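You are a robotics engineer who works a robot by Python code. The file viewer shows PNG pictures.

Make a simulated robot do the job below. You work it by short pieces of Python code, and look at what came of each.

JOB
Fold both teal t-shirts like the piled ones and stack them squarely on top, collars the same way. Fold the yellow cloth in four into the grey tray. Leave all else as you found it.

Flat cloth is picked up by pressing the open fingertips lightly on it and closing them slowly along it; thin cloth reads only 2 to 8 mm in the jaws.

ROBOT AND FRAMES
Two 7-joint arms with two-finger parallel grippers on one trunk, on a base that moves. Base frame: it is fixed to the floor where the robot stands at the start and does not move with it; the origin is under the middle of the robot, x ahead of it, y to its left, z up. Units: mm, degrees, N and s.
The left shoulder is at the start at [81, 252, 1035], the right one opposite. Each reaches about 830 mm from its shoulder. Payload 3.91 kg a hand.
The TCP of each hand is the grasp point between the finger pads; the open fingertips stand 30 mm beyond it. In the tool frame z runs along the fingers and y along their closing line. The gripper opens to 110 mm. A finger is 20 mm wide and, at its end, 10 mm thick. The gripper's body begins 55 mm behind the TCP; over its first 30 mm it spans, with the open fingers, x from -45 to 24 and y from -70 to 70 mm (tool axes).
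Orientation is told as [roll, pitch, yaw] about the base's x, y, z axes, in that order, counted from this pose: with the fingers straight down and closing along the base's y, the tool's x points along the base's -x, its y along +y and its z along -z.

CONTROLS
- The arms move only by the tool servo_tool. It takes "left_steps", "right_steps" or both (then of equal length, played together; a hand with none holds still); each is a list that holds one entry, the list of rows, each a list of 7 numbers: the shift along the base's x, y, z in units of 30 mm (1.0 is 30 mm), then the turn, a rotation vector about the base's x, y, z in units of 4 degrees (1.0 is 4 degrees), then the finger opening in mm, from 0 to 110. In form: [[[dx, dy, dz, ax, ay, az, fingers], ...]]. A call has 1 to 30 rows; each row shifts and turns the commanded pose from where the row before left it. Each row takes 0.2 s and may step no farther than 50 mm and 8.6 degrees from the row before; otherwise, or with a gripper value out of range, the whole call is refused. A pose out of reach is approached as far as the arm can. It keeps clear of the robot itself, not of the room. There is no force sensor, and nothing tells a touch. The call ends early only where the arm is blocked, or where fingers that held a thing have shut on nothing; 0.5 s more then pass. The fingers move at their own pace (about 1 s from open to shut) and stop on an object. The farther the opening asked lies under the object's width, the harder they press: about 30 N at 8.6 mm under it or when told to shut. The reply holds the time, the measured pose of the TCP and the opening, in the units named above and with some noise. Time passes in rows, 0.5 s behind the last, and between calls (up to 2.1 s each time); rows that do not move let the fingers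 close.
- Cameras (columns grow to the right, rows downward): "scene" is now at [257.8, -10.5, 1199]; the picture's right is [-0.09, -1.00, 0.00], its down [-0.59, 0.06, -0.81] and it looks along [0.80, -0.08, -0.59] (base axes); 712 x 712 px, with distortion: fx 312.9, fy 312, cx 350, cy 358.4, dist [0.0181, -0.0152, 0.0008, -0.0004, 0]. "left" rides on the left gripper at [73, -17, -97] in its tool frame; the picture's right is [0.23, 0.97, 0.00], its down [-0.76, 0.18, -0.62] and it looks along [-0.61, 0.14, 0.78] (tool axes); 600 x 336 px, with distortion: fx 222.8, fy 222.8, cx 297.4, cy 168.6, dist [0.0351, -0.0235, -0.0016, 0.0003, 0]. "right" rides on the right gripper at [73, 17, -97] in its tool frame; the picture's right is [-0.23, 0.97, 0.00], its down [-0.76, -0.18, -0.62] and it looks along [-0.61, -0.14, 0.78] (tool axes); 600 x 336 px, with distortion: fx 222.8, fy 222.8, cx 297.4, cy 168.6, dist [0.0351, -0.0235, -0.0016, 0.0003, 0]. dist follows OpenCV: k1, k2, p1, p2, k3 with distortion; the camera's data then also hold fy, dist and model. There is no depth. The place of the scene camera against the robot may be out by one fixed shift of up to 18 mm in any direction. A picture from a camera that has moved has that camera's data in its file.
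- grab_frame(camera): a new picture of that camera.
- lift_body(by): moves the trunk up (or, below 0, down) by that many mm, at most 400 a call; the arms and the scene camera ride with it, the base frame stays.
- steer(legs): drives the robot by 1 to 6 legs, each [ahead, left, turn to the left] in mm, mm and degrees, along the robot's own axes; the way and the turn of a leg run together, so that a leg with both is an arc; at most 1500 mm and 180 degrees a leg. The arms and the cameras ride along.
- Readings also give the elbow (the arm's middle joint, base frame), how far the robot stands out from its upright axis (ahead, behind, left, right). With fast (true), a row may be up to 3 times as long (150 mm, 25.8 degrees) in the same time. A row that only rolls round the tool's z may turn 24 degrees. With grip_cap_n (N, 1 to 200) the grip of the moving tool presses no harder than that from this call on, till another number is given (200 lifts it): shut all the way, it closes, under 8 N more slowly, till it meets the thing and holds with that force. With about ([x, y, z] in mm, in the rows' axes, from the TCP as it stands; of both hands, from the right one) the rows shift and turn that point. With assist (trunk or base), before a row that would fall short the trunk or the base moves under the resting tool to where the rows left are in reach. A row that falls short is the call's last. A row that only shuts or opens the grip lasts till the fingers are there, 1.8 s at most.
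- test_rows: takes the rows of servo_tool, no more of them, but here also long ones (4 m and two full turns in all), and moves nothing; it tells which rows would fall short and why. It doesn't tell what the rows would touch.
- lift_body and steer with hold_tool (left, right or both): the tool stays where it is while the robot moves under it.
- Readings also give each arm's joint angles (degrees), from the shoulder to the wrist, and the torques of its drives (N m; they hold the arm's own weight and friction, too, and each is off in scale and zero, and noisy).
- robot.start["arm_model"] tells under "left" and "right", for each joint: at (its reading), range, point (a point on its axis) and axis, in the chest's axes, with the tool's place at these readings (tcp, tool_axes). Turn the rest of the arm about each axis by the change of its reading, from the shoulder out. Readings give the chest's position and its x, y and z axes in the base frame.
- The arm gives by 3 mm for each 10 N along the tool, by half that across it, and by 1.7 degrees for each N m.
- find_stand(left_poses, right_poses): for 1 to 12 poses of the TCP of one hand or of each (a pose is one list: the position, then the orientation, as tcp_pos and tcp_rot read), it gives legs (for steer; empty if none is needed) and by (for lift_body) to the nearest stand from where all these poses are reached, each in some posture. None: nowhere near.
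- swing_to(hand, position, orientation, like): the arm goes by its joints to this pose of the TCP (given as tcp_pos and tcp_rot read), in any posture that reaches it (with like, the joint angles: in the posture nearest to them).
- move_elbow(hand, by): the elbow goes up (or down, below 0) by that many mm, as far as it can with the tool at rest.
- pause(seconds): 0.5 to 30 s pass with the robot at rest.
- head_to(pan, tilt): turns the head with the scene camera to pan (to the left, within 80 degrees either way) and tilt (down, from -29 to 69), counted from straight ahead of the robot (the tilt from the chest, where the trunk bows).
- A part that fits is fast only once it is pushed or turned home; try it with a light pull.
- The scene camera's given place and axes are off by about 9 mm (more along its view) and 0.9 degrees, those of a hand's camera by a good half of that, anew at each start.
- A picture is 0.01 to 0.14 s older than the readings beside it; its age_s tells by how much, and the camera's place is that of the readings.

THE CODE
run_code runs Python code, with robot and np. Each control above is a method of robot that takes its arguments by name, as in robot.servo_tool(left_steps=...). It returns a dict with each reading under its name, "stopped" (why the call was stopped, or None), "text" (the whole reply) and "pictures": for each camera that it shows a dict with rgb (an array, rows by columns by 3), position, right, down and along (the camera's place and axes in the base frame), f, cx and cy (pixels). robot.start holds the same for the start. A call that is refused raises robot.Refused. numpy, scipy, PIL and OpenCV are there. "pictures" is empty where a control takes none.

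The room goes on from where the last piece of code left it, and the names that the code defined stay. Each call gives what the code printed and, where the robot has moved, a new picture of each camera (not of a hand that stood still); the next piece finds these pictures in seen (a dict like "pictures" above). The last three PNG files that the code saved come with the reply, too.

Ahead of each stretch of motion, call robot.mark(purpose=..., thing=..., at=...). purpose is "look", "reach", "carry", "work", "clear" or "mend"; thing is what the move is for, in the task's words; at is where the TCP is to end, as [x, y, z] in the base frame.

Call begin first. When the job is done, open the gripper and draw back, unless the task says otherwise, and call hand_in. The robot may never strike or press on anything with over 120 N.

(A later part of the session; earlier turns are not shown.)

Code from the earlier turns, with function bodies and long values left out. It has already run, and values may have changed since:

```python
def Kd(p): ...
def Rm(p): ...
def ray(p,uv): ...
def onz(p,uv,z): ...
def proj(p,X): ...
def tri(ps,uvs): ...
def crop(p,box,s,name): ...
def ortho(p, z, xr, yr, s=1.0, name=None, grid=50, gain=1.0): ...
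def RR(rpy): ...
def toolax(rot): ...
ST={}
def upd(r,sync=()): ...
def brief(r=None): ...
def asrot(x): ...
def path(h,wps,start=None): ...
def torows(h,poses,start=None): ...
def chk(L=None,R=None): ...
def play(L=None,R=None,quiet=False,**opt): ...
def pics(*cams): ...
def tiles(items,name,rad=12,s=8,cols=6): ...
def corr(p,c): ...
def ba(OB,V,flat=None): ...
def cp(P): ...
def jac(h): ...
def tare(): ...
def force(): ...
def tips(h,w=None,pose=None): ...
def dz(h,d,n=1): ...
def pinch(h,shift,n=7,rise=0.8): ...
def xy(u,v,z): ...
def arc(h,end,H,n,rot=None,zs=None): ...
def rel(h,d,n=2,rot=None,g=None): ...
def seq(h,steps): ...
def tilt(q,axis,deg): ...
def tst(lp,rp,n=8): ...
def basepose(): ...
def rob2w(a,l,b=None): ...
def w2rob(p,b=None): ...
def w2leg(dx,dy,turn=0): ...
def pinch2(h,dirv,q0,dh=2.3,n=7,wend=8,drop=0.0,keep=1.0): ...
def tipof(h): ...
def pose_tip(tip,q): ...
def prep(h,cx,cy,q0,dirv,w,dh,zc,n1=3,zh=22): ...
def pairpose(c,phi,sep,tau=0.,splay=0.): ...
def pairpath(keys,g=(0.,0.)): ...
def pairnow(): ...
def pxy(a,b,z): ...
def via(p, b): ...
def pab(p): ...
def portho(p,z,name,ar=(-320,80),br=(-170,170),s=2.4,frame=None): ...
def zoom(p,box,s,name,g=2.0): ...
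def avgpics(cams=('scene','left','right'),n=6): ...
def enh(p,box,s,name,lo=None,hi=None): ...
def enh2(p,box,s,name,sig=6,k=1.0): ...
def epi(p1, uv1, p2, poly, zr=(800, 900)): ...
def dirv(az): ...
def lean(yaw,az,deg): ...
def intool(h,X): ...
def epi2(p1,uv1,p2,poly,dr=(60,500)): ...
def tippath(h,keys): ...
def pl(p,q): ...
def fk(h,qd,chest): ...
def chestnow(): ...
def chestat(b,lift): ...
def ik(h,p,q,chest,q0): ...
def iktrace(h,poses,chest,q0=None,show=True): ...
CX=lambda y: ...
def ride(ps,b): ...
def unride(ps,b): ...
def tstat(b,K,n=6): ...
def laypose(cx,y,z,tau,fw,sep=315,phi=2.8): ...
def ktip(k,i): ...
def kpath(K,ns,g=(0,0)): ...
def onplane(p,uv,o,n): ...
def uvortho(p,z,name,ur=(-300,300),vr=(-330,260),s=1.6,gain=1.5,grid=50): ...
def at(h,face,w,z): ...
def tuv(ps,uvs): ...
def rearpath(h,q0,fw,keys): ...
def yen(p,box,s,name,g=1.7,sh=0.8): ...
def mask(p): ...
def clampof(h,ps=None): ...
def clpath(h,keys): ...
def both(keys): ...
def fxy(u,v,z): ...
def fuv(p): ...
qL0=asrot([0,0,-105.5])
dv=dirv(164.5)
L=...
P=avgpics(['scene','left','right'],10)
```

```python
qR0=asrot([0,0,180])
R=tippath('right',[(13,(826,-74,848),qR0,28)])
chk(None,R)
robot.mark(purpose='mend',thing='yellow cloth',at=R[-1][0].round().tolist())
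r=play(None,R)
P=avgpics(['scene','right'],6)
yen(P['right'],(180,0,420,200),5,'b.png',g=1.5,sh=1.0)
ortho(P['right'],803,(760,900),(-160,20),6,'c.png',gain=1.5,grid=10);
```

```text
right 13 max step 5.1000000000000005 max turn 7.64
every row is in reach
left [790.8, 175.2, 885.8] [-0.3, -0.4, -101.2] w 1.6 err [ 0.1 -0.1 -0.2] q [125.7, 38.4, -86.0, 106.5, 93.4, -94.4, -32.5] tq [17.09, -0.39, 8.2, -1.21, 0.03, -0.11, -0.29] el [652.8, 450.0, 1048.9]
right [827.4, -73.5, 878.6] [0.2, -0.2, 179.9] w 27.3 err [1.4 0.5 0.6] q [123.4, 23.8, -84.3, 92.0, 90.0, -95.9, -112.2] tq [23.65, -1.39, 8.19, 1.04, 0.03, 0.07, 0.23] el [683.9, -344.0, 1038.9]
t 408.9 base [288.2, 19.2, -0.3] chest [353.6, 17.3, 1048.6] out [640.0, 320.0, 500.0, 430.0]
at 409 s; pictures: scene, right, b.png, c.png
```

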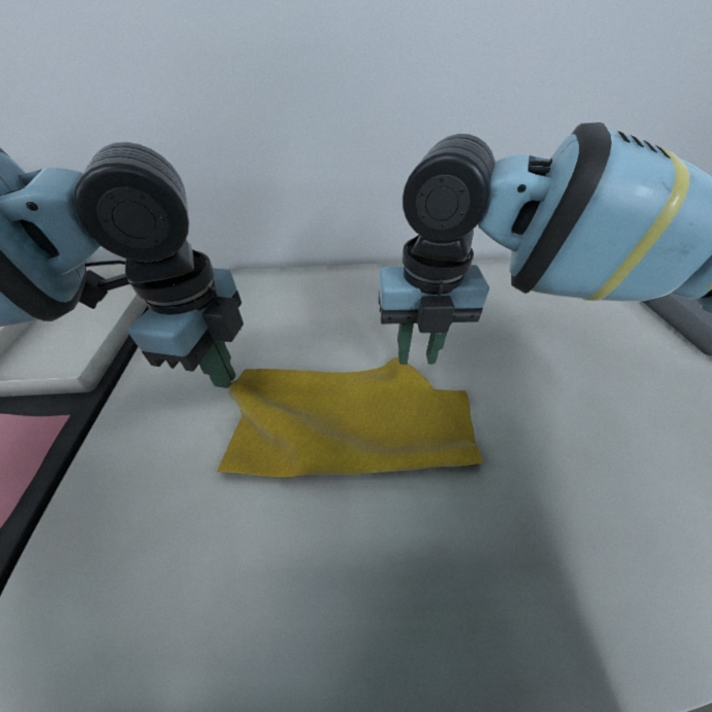

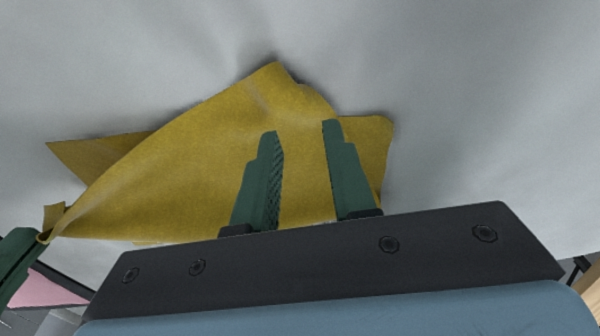

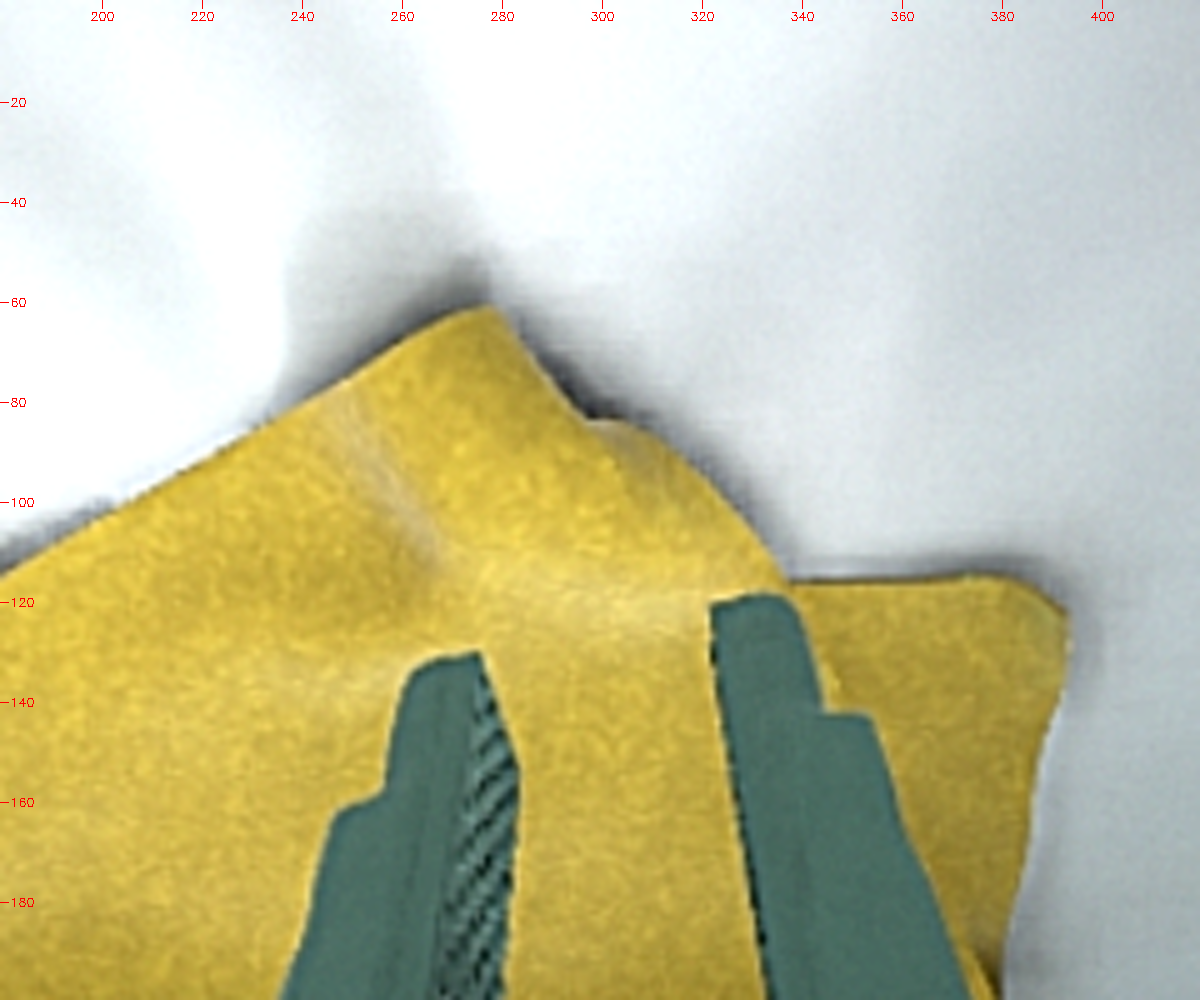

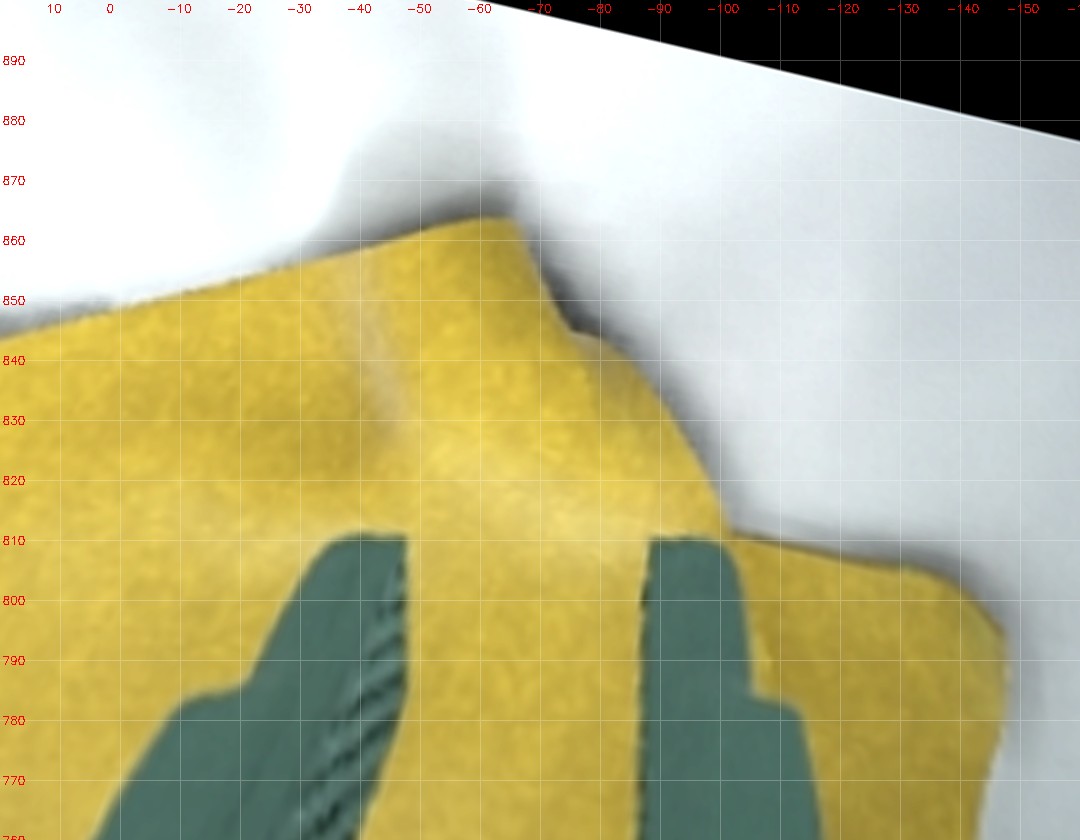

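```python
dv=dirv(90)
R=prep('right',830,-72.5,qR0,dv,26,0.8,828.4,n1=2,zh=20)
robot.mark(purpose='mend',thing='yellow cloth',at=R[-1][0].round().tolist())
r=play(None,R)
P=avgpics(['right'],3); yen(P['right'],(200,30,400,210),5,'a.png',g=1.5)
```

```text
left [790.6, 175.3, 886.0] [-0.2, -0.4, -101.2] w 1.6 err [-0.1 -0.   0. ] q [126.0, 38.4, -85.8, 106.5, 93.6, -94.6, -32.4] tq [16.71, -0.25, 8.68, -1.69, 0.06, -0.11, -0.28] el [652.9, 450.0, 1048.0]
right [830.7, -72.8, 830.7] [-1.1, -0.2, 179.9] w 24.3 err [0.7 0.4 2.3] q [119.8, 24.3, -87.1, 91.6, 87.1, -90.4, -113.2] tq [21.99, -1.75, 6.7, 0.73, 0.12, 0.01, 0.21] el [683.0, -346.9, 1015.2]
t 410.3 base [288.2, 19.2, -0.3] chest [353.7, 17.3, 1046.5] out [640.0, 320.0, 500.0, 430.0]
at 410 s; pictures: scene, right, a.png
```

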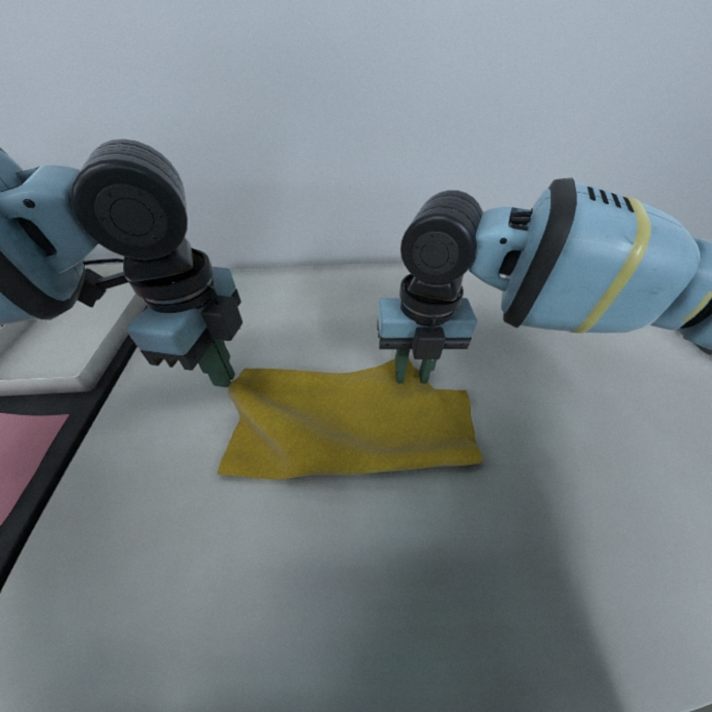

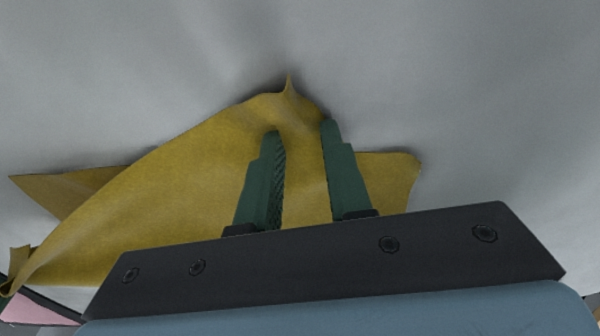

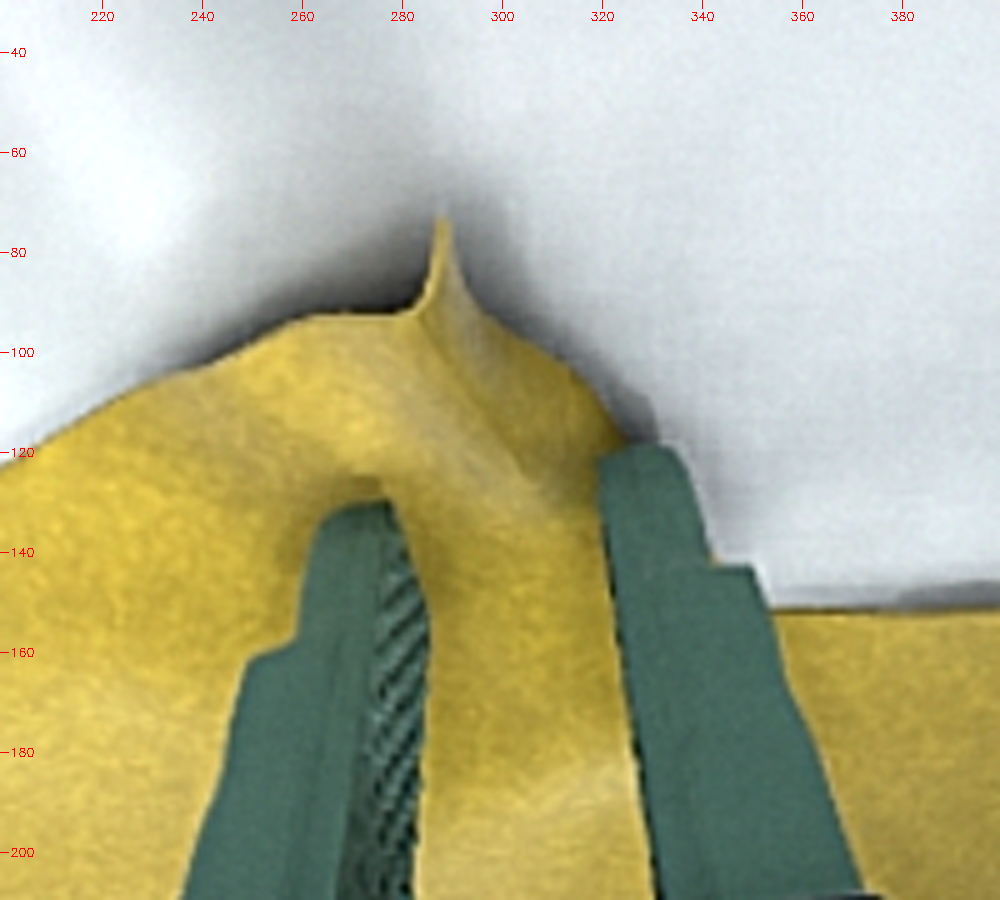

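```python
R=pinch2('right',dv,qR0,dh=0.8,n=5,wend=8,drop=-0.3)
r=play(None,R)
P=avgpics(['right'],3); yen(P['right'],(200,30,400,210),5,'a.png',g=1.5)
print(fuv(tipof('right')),fuv(tipof('left')),np.linalg.norm(tipof('right')-tipof('left')))
```

```text
left [790.7, 175.2, 885.9] [-0.2, -0.4, -101.2] w 1.6 err [-0.  -0.1 -0.1] q [126.0, 38.4, -85.8, 106.5, 93.6, -94.7, -32.4] tq [16.55, -0.32, 8.76, -1.48, 0.01, -0.1, -0.26] el [652.9, 450.0, 1048.0]
right [830.9, -64.9, 830.9] [-2.7, -0.2, 179.9] w 2.8 err [ 0.9 -0.1  2.2] q [119.4, 23.9, -86.4, 91.4, 87.2, -89.5, -113.0] tq [22.3, -1.7, 7.34, 1.11, 0.15, 0.12, 0.21] el [683.9, -344.0, 1013.0]
t 416.9 base [288.2, 19.2, -0.3] chest [353.9, 17.2, 1046.4] out [640.0, 320.0, 500.0, 420.0]
[  10.1 -215.1  798.7] [-68.  14. 856.] 248.72623881606387
at 417 s; pictures: scene, right, a.png
```

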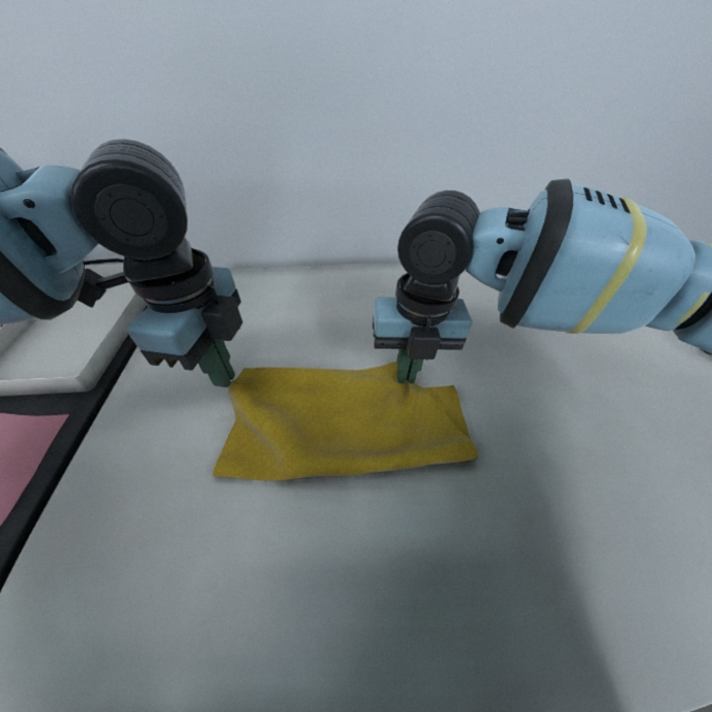

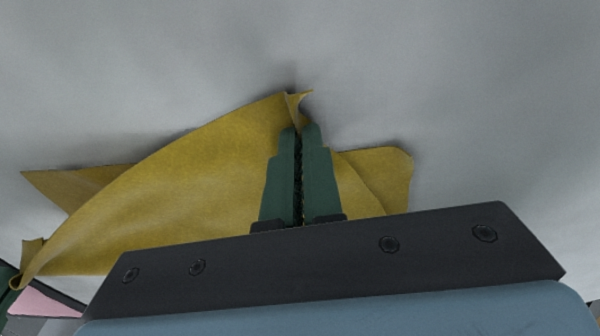

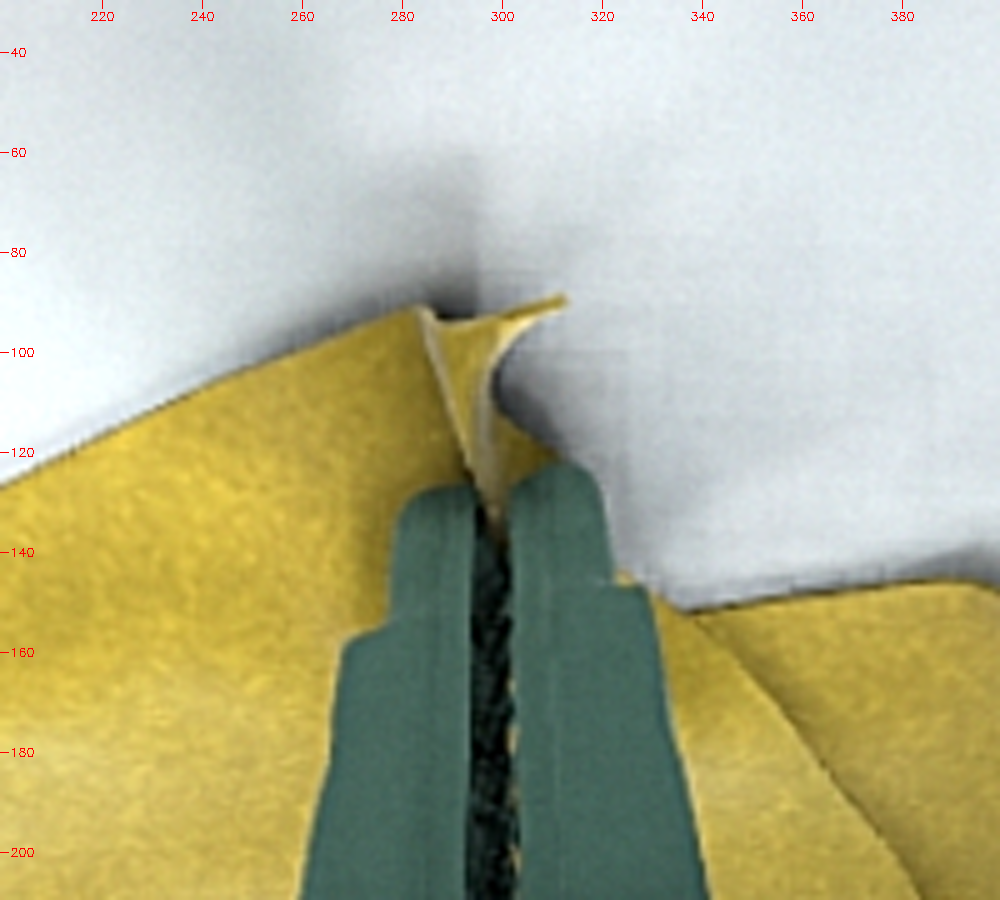

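```python
P=avgpics(['scene','left','right'],5)
yen(P['left'],(150,60,400,220),4.5,'a.png',g=1.4)
yen(P['right'],(0,70,440,310),2.6,'b.png',g=1.5)
ortho(P['scene'],803,(620,920),(-220,220),2.4,'c.png',gain=1.4);
```

```text
at 417 s; pictures: a.png, b.png, c.png
```

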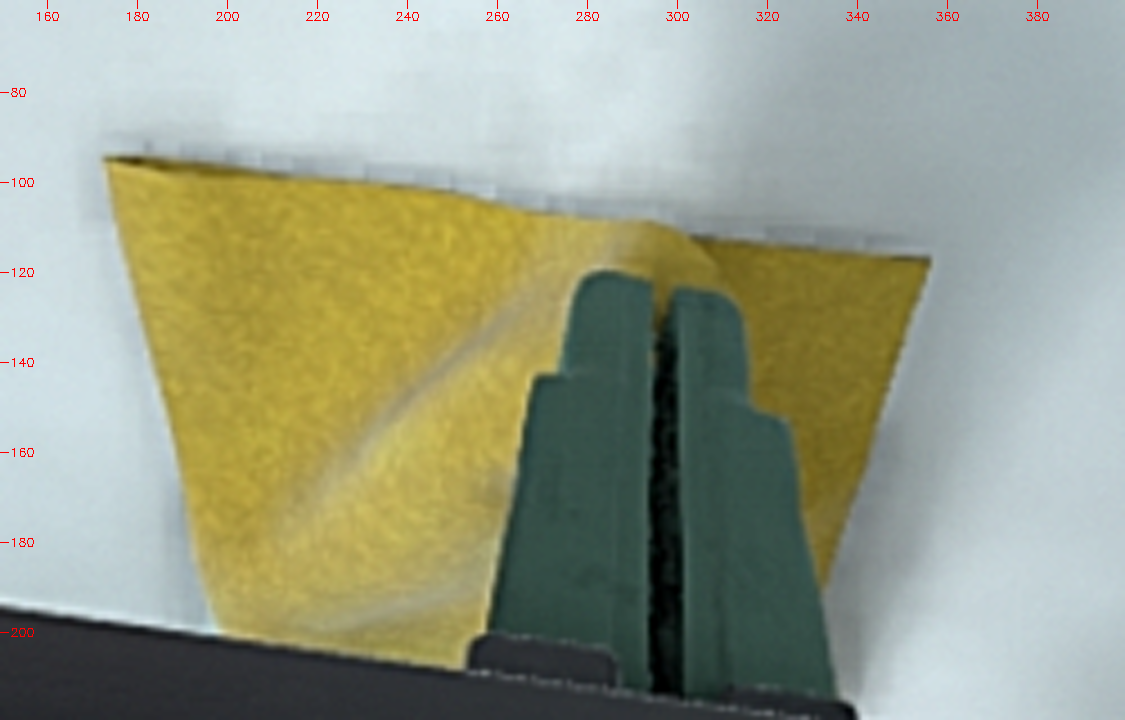

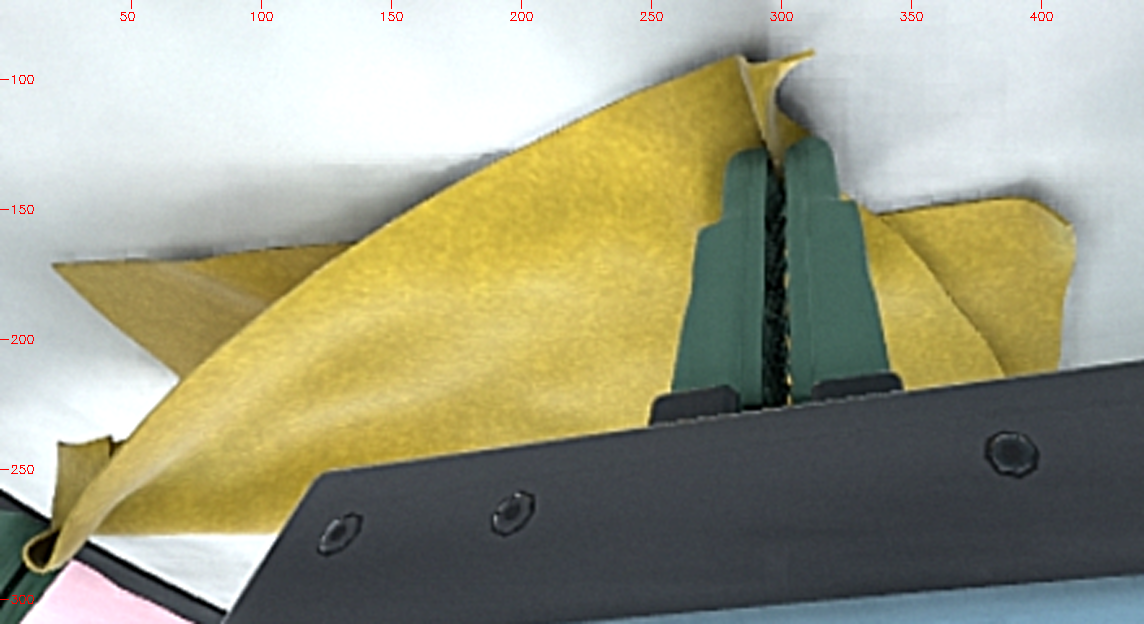

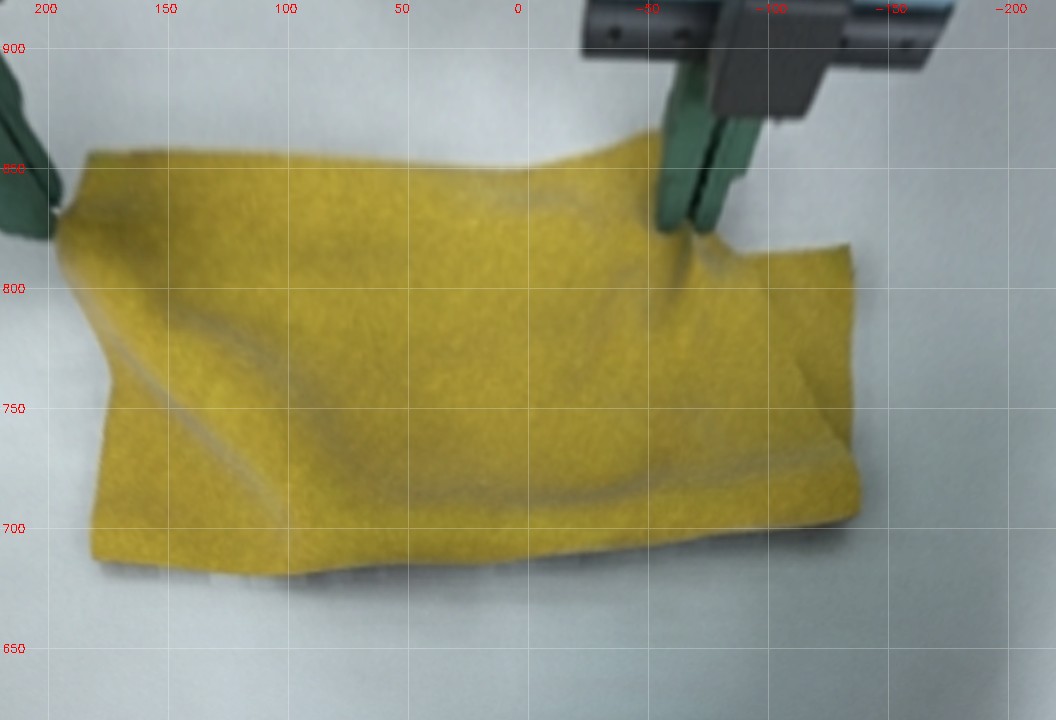

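```python
print(onz(P['left'],[(356.5,117),(330,190),(172,94)],801).round(1))
print(onz(P['right'],[(20,171),(130,163),(340,151),(392,145),(413,157),(407,210)],802).round(1))
A=onz(P['left'],[(356.5,117)],801)[0]; B=onz(P['right'],[(340,151)],801)[0]
ph=np.degrees(np.arctan2(*(A-B)[[1,0]])); print(ph)
FO=np.r_[A[:2],0]; fd=dirv(ph); fu=dirv(ph-90)
print(fuv(tipof('right')),fuv(tipof('left')))
qLm=asrot([0,0,ph-180]); qRm=asrot([0,0,ph+90])
R=tippath('right',[(3,fxy(-12,-232,826),asrot([0,0,178]),0),(8,fxy(-105,-268,878),qRm,0)])
L=tippath('left',[(3,fxy(-56,12,858),None,0),(8,fxy(-105,-10,878),qLm,0)])
print([round(np.linalg.norm(a[0]-b[0])) for a,b in zip(L,R)])
chk(L,R)
```

```text
[[845.7 162.6 801. ]
 [832.8  70.6 801. ]
 [687.2 178.9 801. ]]
[[ 843.3  165.1  802. ]
 [ 832.4   66.4  802. ]
 [ 813.   -86.7  802. ]
 [ 811.  -120.3  802. ]
 [ 798.3 -134.1  802. ]
 [ 742.5 -134.1  802. ]]
82.36708580944806
[  14.5 -226.2  798.7] [-56.2   5.3 856. ]
[250, 250, 250, 250, 251, 253, 254, 256, 257, 258, 258]
left 11 max step 12.299999999999999 max turn 0.44
right 11 max step 15.600000000000001 max turn 1.08
every row is in reach
at 417 s; pictures: scene
```

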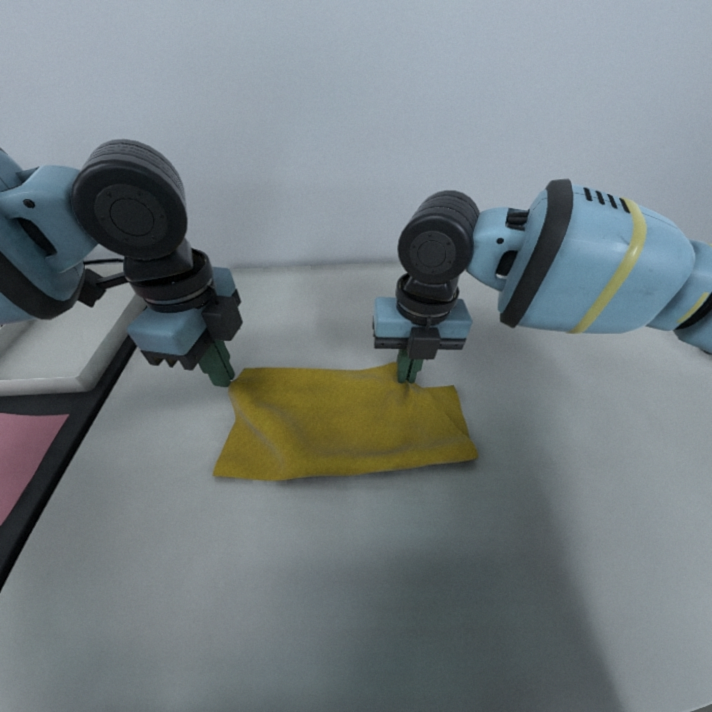

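```python
qRm=asrot([0,0,158])
R=tippath('right',[(3,fxy(-8,-232,824),asrot([0,0,176]),0),(8,fxy(-105,-268,878),qRm,0)])
L=tippath('left',[(3,fxy(-58,8,858),None,0),(8,fxy(-105,-10,878),qLm,0)])
robot.mark(purpose='mend',thing='yellow cloth',at=R[-1][0].round().tolist())
r=play(L,R)
P=avgpics(['scene','left','right'],5)
yen(P['scene'],(190,320,530,520),3.4,'c.png',g=1.5)
```

```text
left [741.1, 166.7, 908.5] [-0.1, 0.0, -97.8] w 1.6 err [0.8 0.  0.5] q [128.4, 40.0, -84.4, 116.5, 97.2, -96.1, -20.3] tq [15.7, -0.79, 7.84, -1.85, -0.03, -0.02, -0.34] el [646.9, 458.0, 1063.0]
right [706.8, -88.5, 908.6] [-0.3, 0.1, 158.1] w 2.2 err [0.8 0.5 0.6] q [126.5, 32.8, -81.7, 120.0, 96.8, -97.0, -70.7] tq [19.66, -1.79, 7.45, -0.57, 0.12, 0.04, 0.21] el [662.9, -392.0, 1056.2]
t 419.6 base [288.2, 19.2, -0.3] chest [353.4, 17.3, 1048.3] out [510.0, 320.0, 510.0, 470.0]
at 420 s; pictures: scene, right, left, c.png
```

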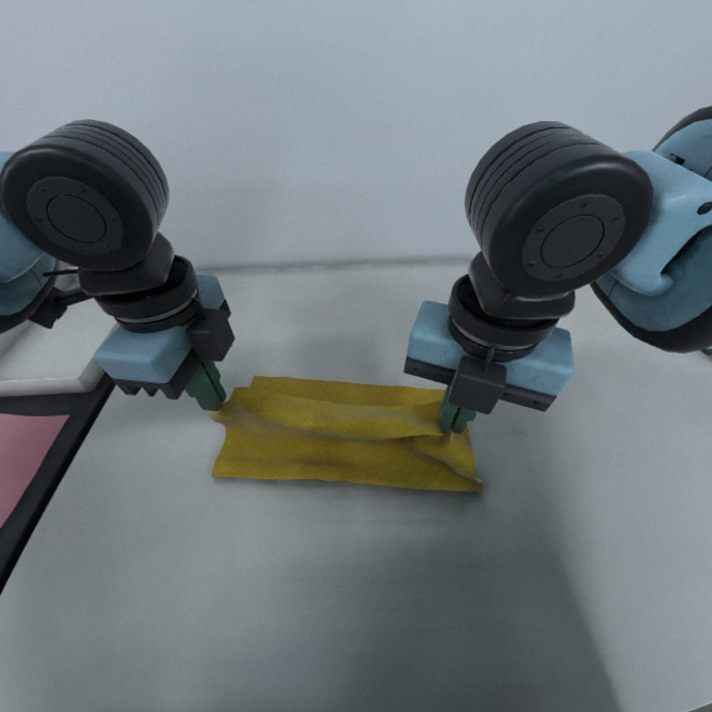

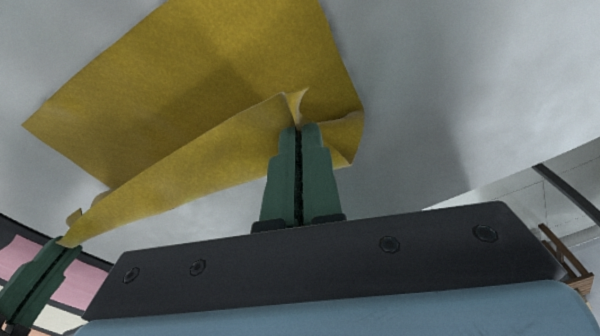

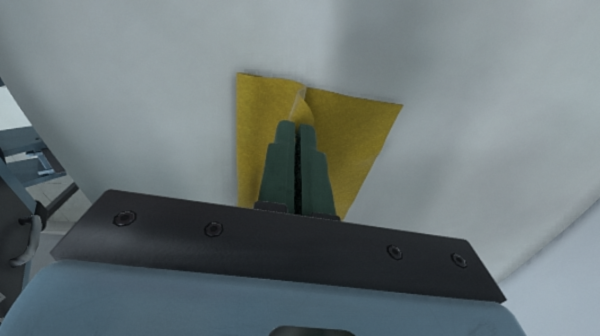

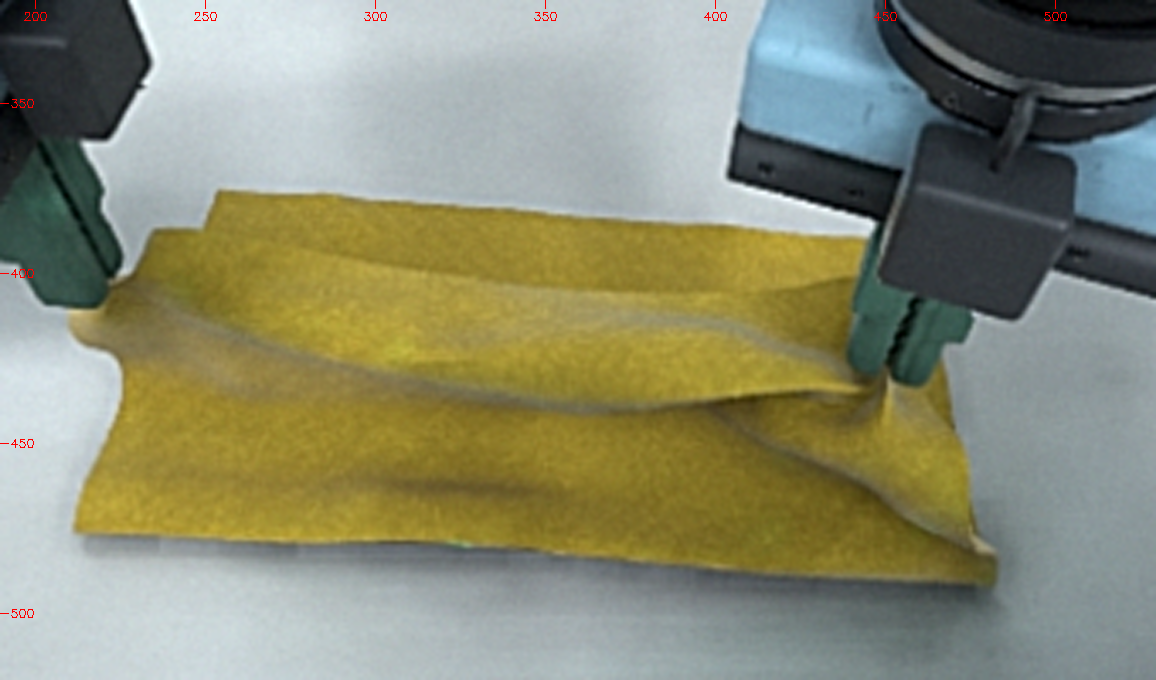

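```python
P=avgpics(['scene','left','right'],8)
print('L',fuv(onz(P['left'],[(403.5,105)],801)[0]),fuv(onz(P['left'],[(237,72)],806)[0]))
print('R',[fuv(x) for x in onz(P['right'],[(21,125),(165,0),(317,0),(352,165)],802)])
print('S',[fuv(x) for x in onz(P['scene'],[(254,376),(440,389)],802)],[fuv(x) for x in onz(P['scene'],[(212,476),(350,482),(482,491)],806)])
yen(P['right'],(230,50,400,200),6.5,'a.png',g=1.5)
yen(P['right'],(20,170,160,290),8,'b.png',g=1.5)
yen(P['left'],(220,50,420,200),5.5,'c.png',g=1.5)
```

```text
L [6.00e-01 1.00e+00 8.01e+02] [-157.4   -1.2  806. ]
R [array([ -3. ,   4.3, 802. ]), array([ 5.000e-01, -2.093e+02,  8.020e+02]), array([ -50.2, -307.7,  802. ]), array([-206.9, -281.9,  802. ])]
S [array([ -4.4,   1.4, 802. ]), array([   3.4, -278.5,  802. ])] [array([-161.4,   -3.1,  806. ]), array([-148.9, -165.5,  806. ]), array([-140.5, -314.5,  806. ])]
at 420 s; pictures: a.png, b.png, c.png
```

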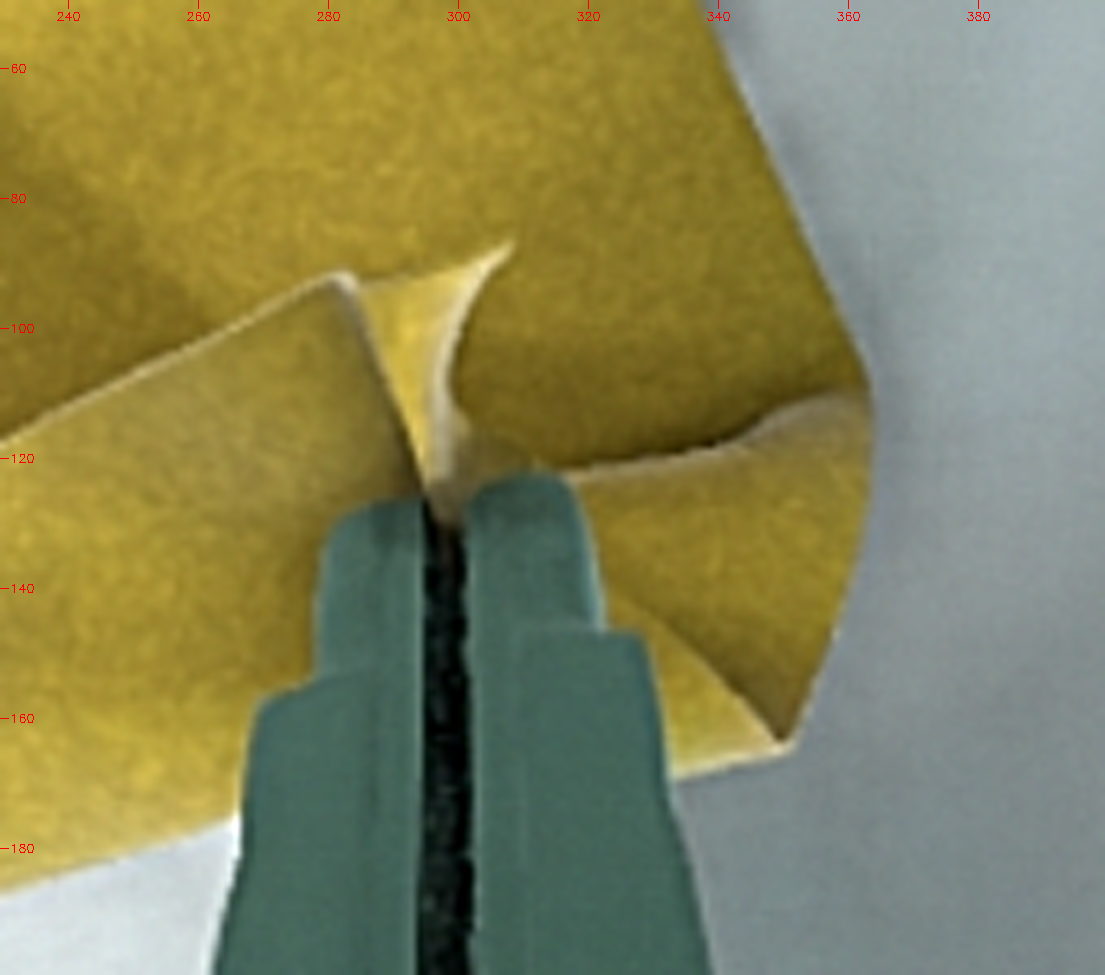

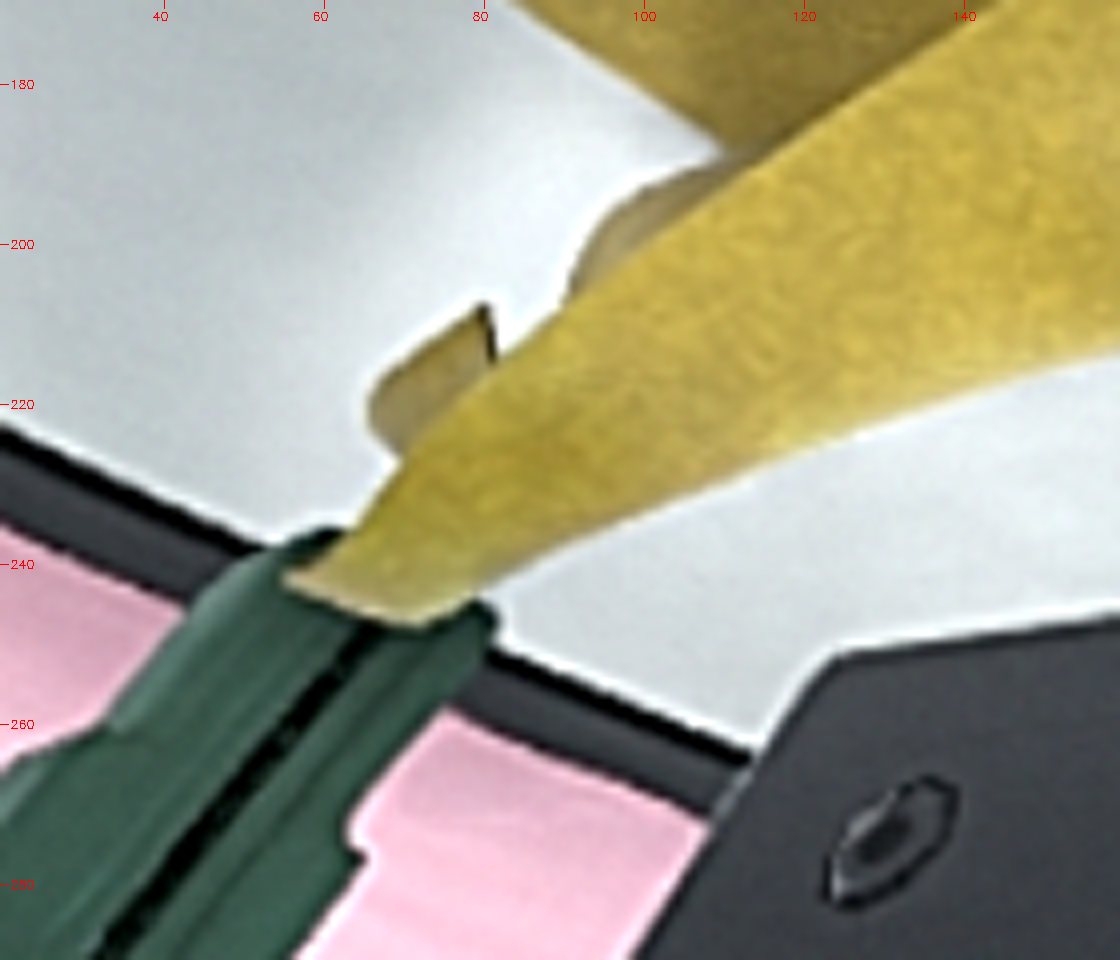

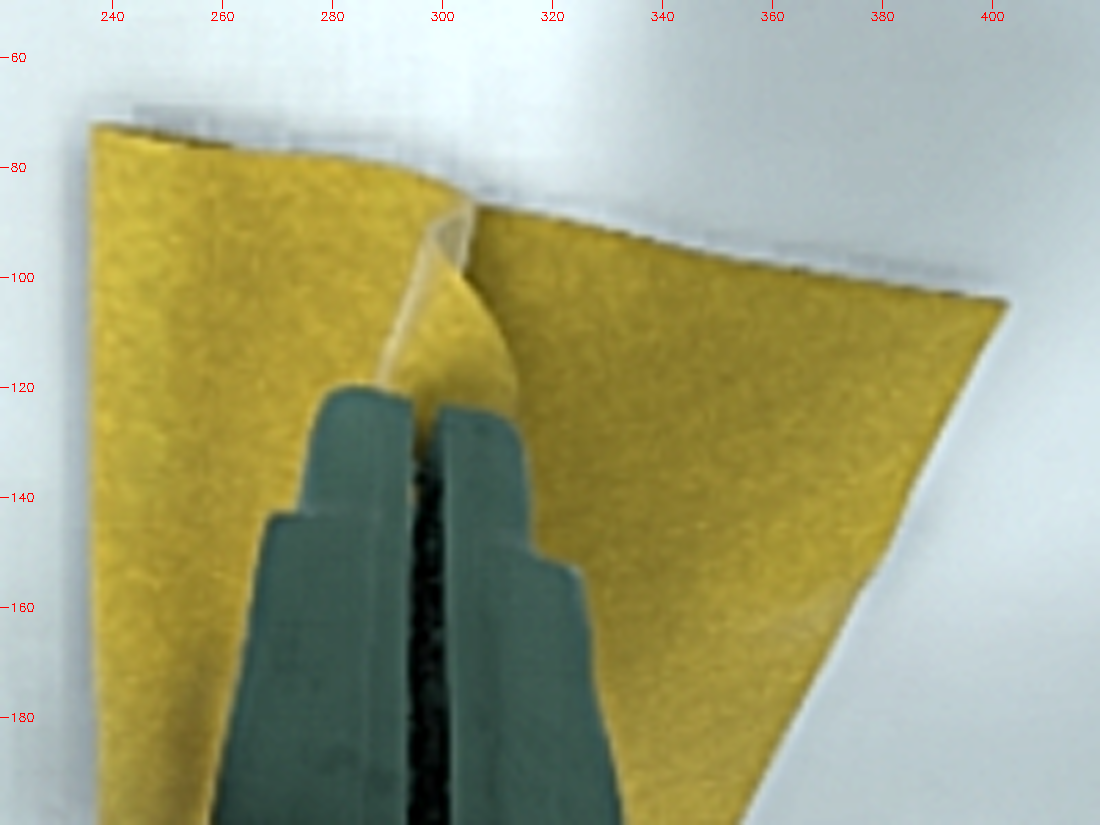

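```python
L=tippath('left',[(3,fxy(-74,-10,868),None,0),(3,fxy(-46,-10,838),None,0),(3,fxy(-35,-10,808),None,0)])
R=tippath('right',[(3,fxy(-73,-270,868),None,0),(3,fxy(-44,-272,838),None,0),(3,fxy(-33,-273,808),asrot([0,0,162]),0)])
robot.mark(purpose='mend',thing='yellow cloth',at=R[-1][0].round().tolist())
r=play(L,R)
P=avgpics(['scene','left','right'],6)
yen(P['left'],(20,20,400,230),3,'a.png',g=1.5)
yen(P['right'],(0,60,440,260),2.7,'b.png',g=1.5)
ortho(P['scene'],803,(620,920),(-220,220),2.4,'c.png',gain=1.4);
```

```text
left [810.0, 157.0, 837.4] [0.2, -0.3, -97.9] w 1.6 err [ 0.3 -0.4 -0.6] q [122.1, 34.5, -89.3, 101.7, 88.6, -89.7, -30.3] tq [17.07, -0.12, 8.4, -1.02, -0.07, -0.12, -0.09] el [665.2, 431.0, 1027.9]
right [777.5, -103.2, 838.4] [0.1, 0.0, 162.0] w 2.2 err [0.8 0.4 0.4] q [120.3, 32.4, -87.0, 106.9, 87.5, -92.0, -88.1] tq [21.77, -0.65, 7.98, 1.16, 0.0, -0.03, 0.25] el [664.1, -389.6, 1019.0]
t 422.0 base [288.2, 19.2, -0.3] chest [353.7, 17.5, 1047.0] out [580.0, 320.0, 480.0, 470.0]
at 422 s; pictures: scene, right, left, a.png, b.png, c.png
```

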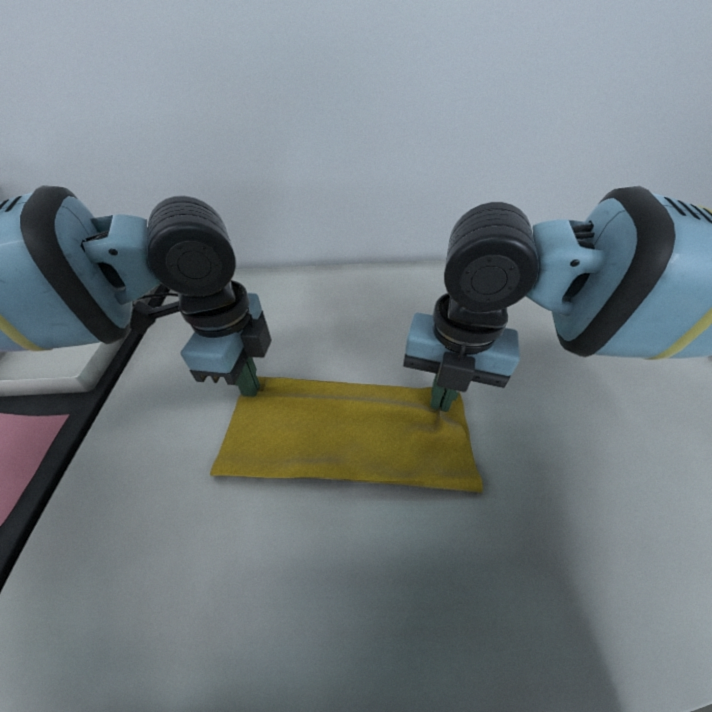

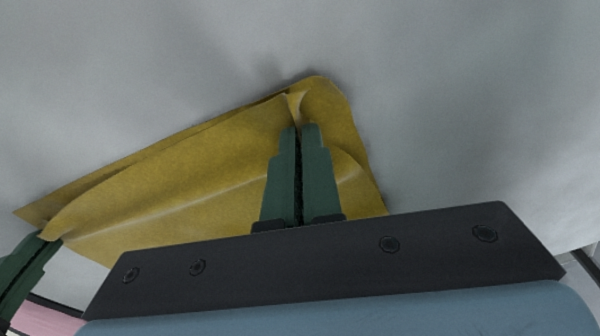

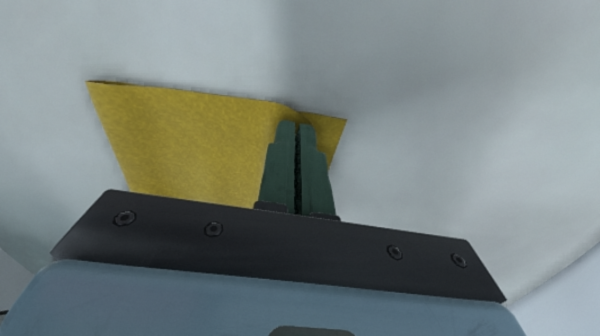

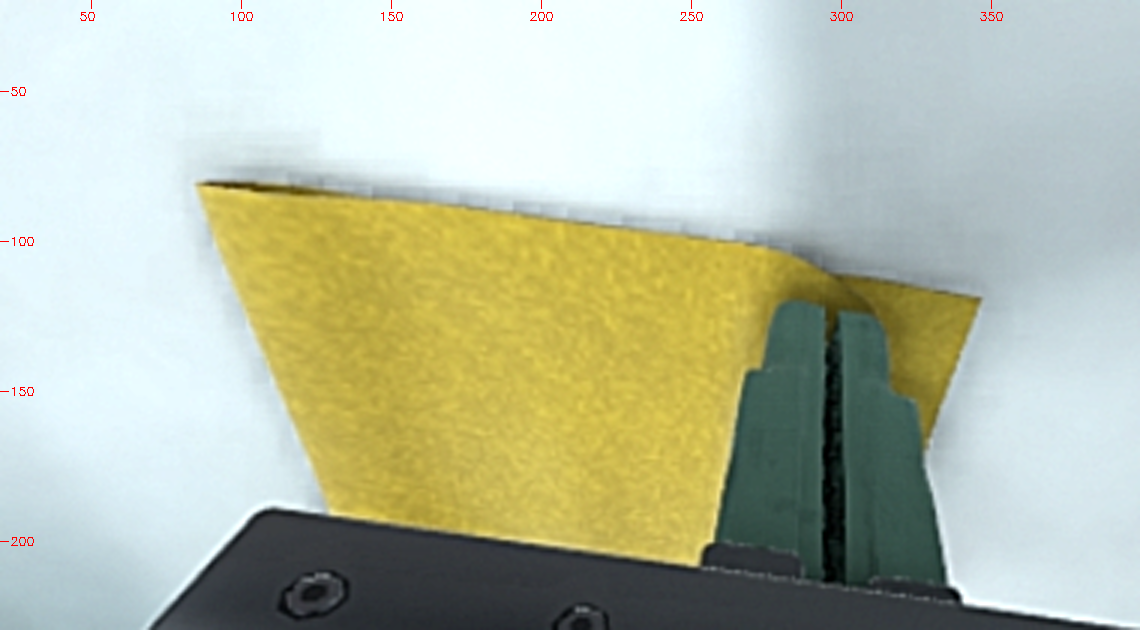

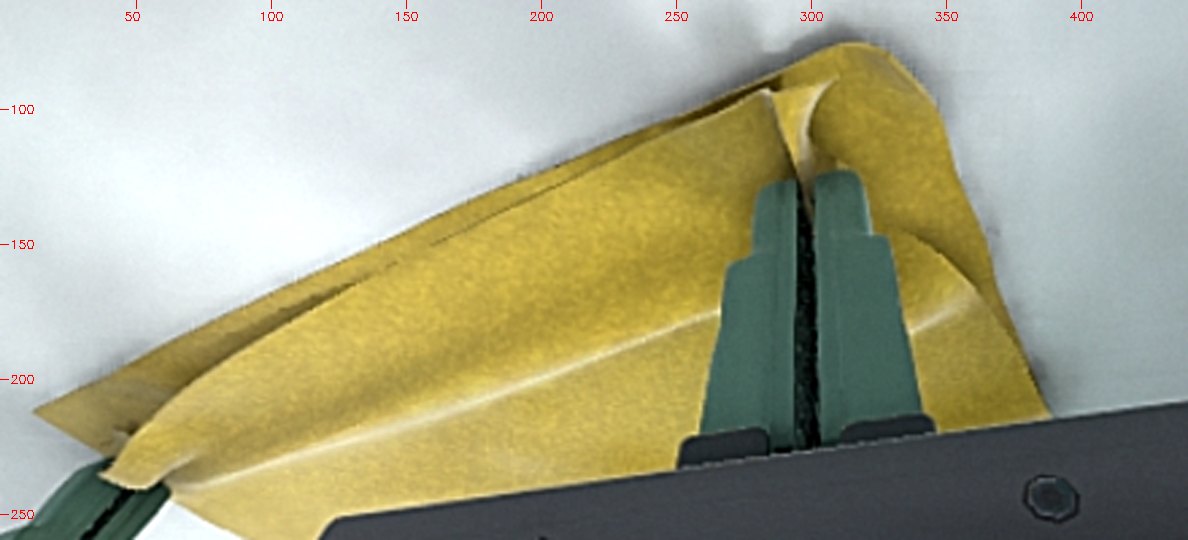

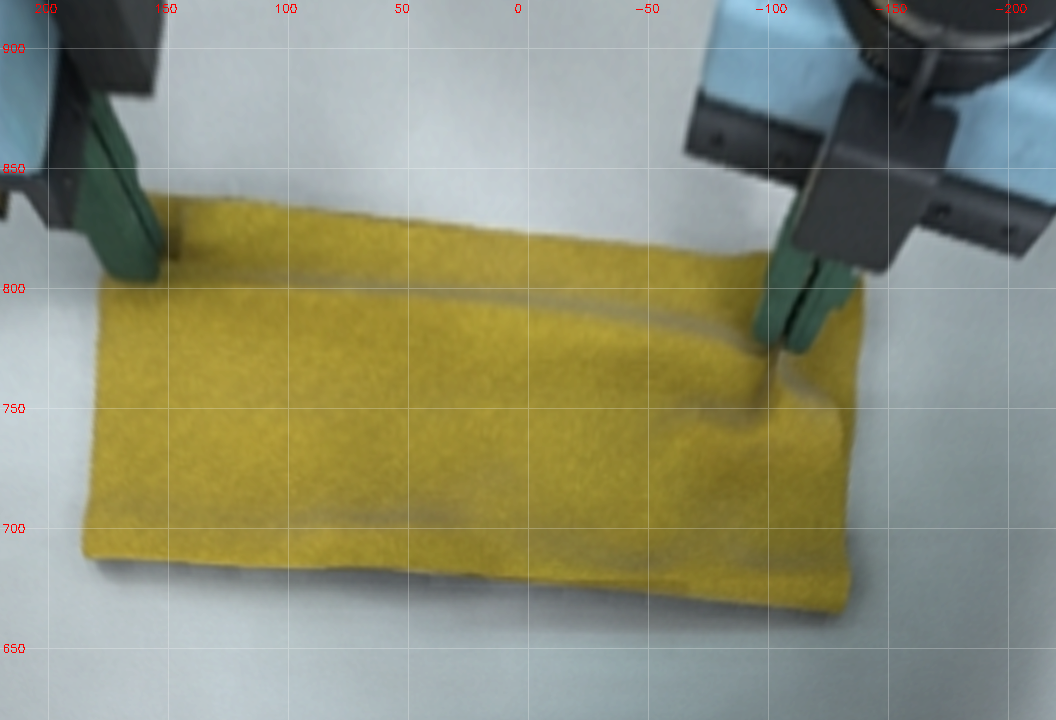

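```python
def unpinch(h,tip,q,out,w=36,n=5,up=22):
    ks=[(2,tip,q,0)]+[(1,tip+out*(w*k/n)/2,q,max(9,w*k/n)) for k in range(1,n+1)]+[(1,tip+out*w/2+[0,0,1],q,w),(3,tip+out*(w/2+2)+[0,0,up],q,w)]
    return tippath(h,ks)
L=unpinch('left',fxy(-32,-10,801.0),qLm,fu)
R=unpinch('right',fxy(-33,-274,801.6),asrot([0,0,166]),dirv(166+90))
L+=path('left',[(3,L[-1][0]+[0,0,35],None,None)],start=L[-1]); R+=path('right',[(3,R[-1][0]+[0,0,35],None,None)],start=R[-1])
robot.mark(purpose='clear',thing='yellow cloth',at=R[-1][0].round().tolist())
r=play(L,R)
P=avgpics(['scene','left','right'],6)
yen(P['left'],(60,20,400,230),3,'a.png',g=1.5)
yen(P['right'],(150,0,440,200),4,'b.png',g=1.5)
ortho(P['scene'],803,(620,920),(-220,220),2.4,'c.png',gain=1.4);
```

```text
left [832.9, 153.9, 888.5] [0.1, -0.2, -97.6] w 36.4 err [ 0.4 -0.4  0.5] q [126.6, 31.7, -86.7, 95.1, 92.9, -94.3, -33.6] tq [17.72, 0.49, 8.37, -1.63, 0.04, -0.14, -0.25] el [672.1, 415.9, 1053.1]
right [772.6, -123.8, 889.3] [0.0, 0.0, 165.9] w 36.4 err [0.8 0.1 0.7] q [125.0, 35.7, -84.0, 109.0, 93.1, -96.0, -92.9] tq [20.93, -1.93, 7.95, 0.13, 0.04, 0.01, 0.19] el [655.1, -407.0, 1045.2]
t 425.4 base [288.2, 19.2, -0.3] chest [353.5, 17.4, 1047.3] out [600.0, 320.0, 470.0, 490.0]
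at 425 s; pictures: scene, right, left, a.png, b.png, c.png
```

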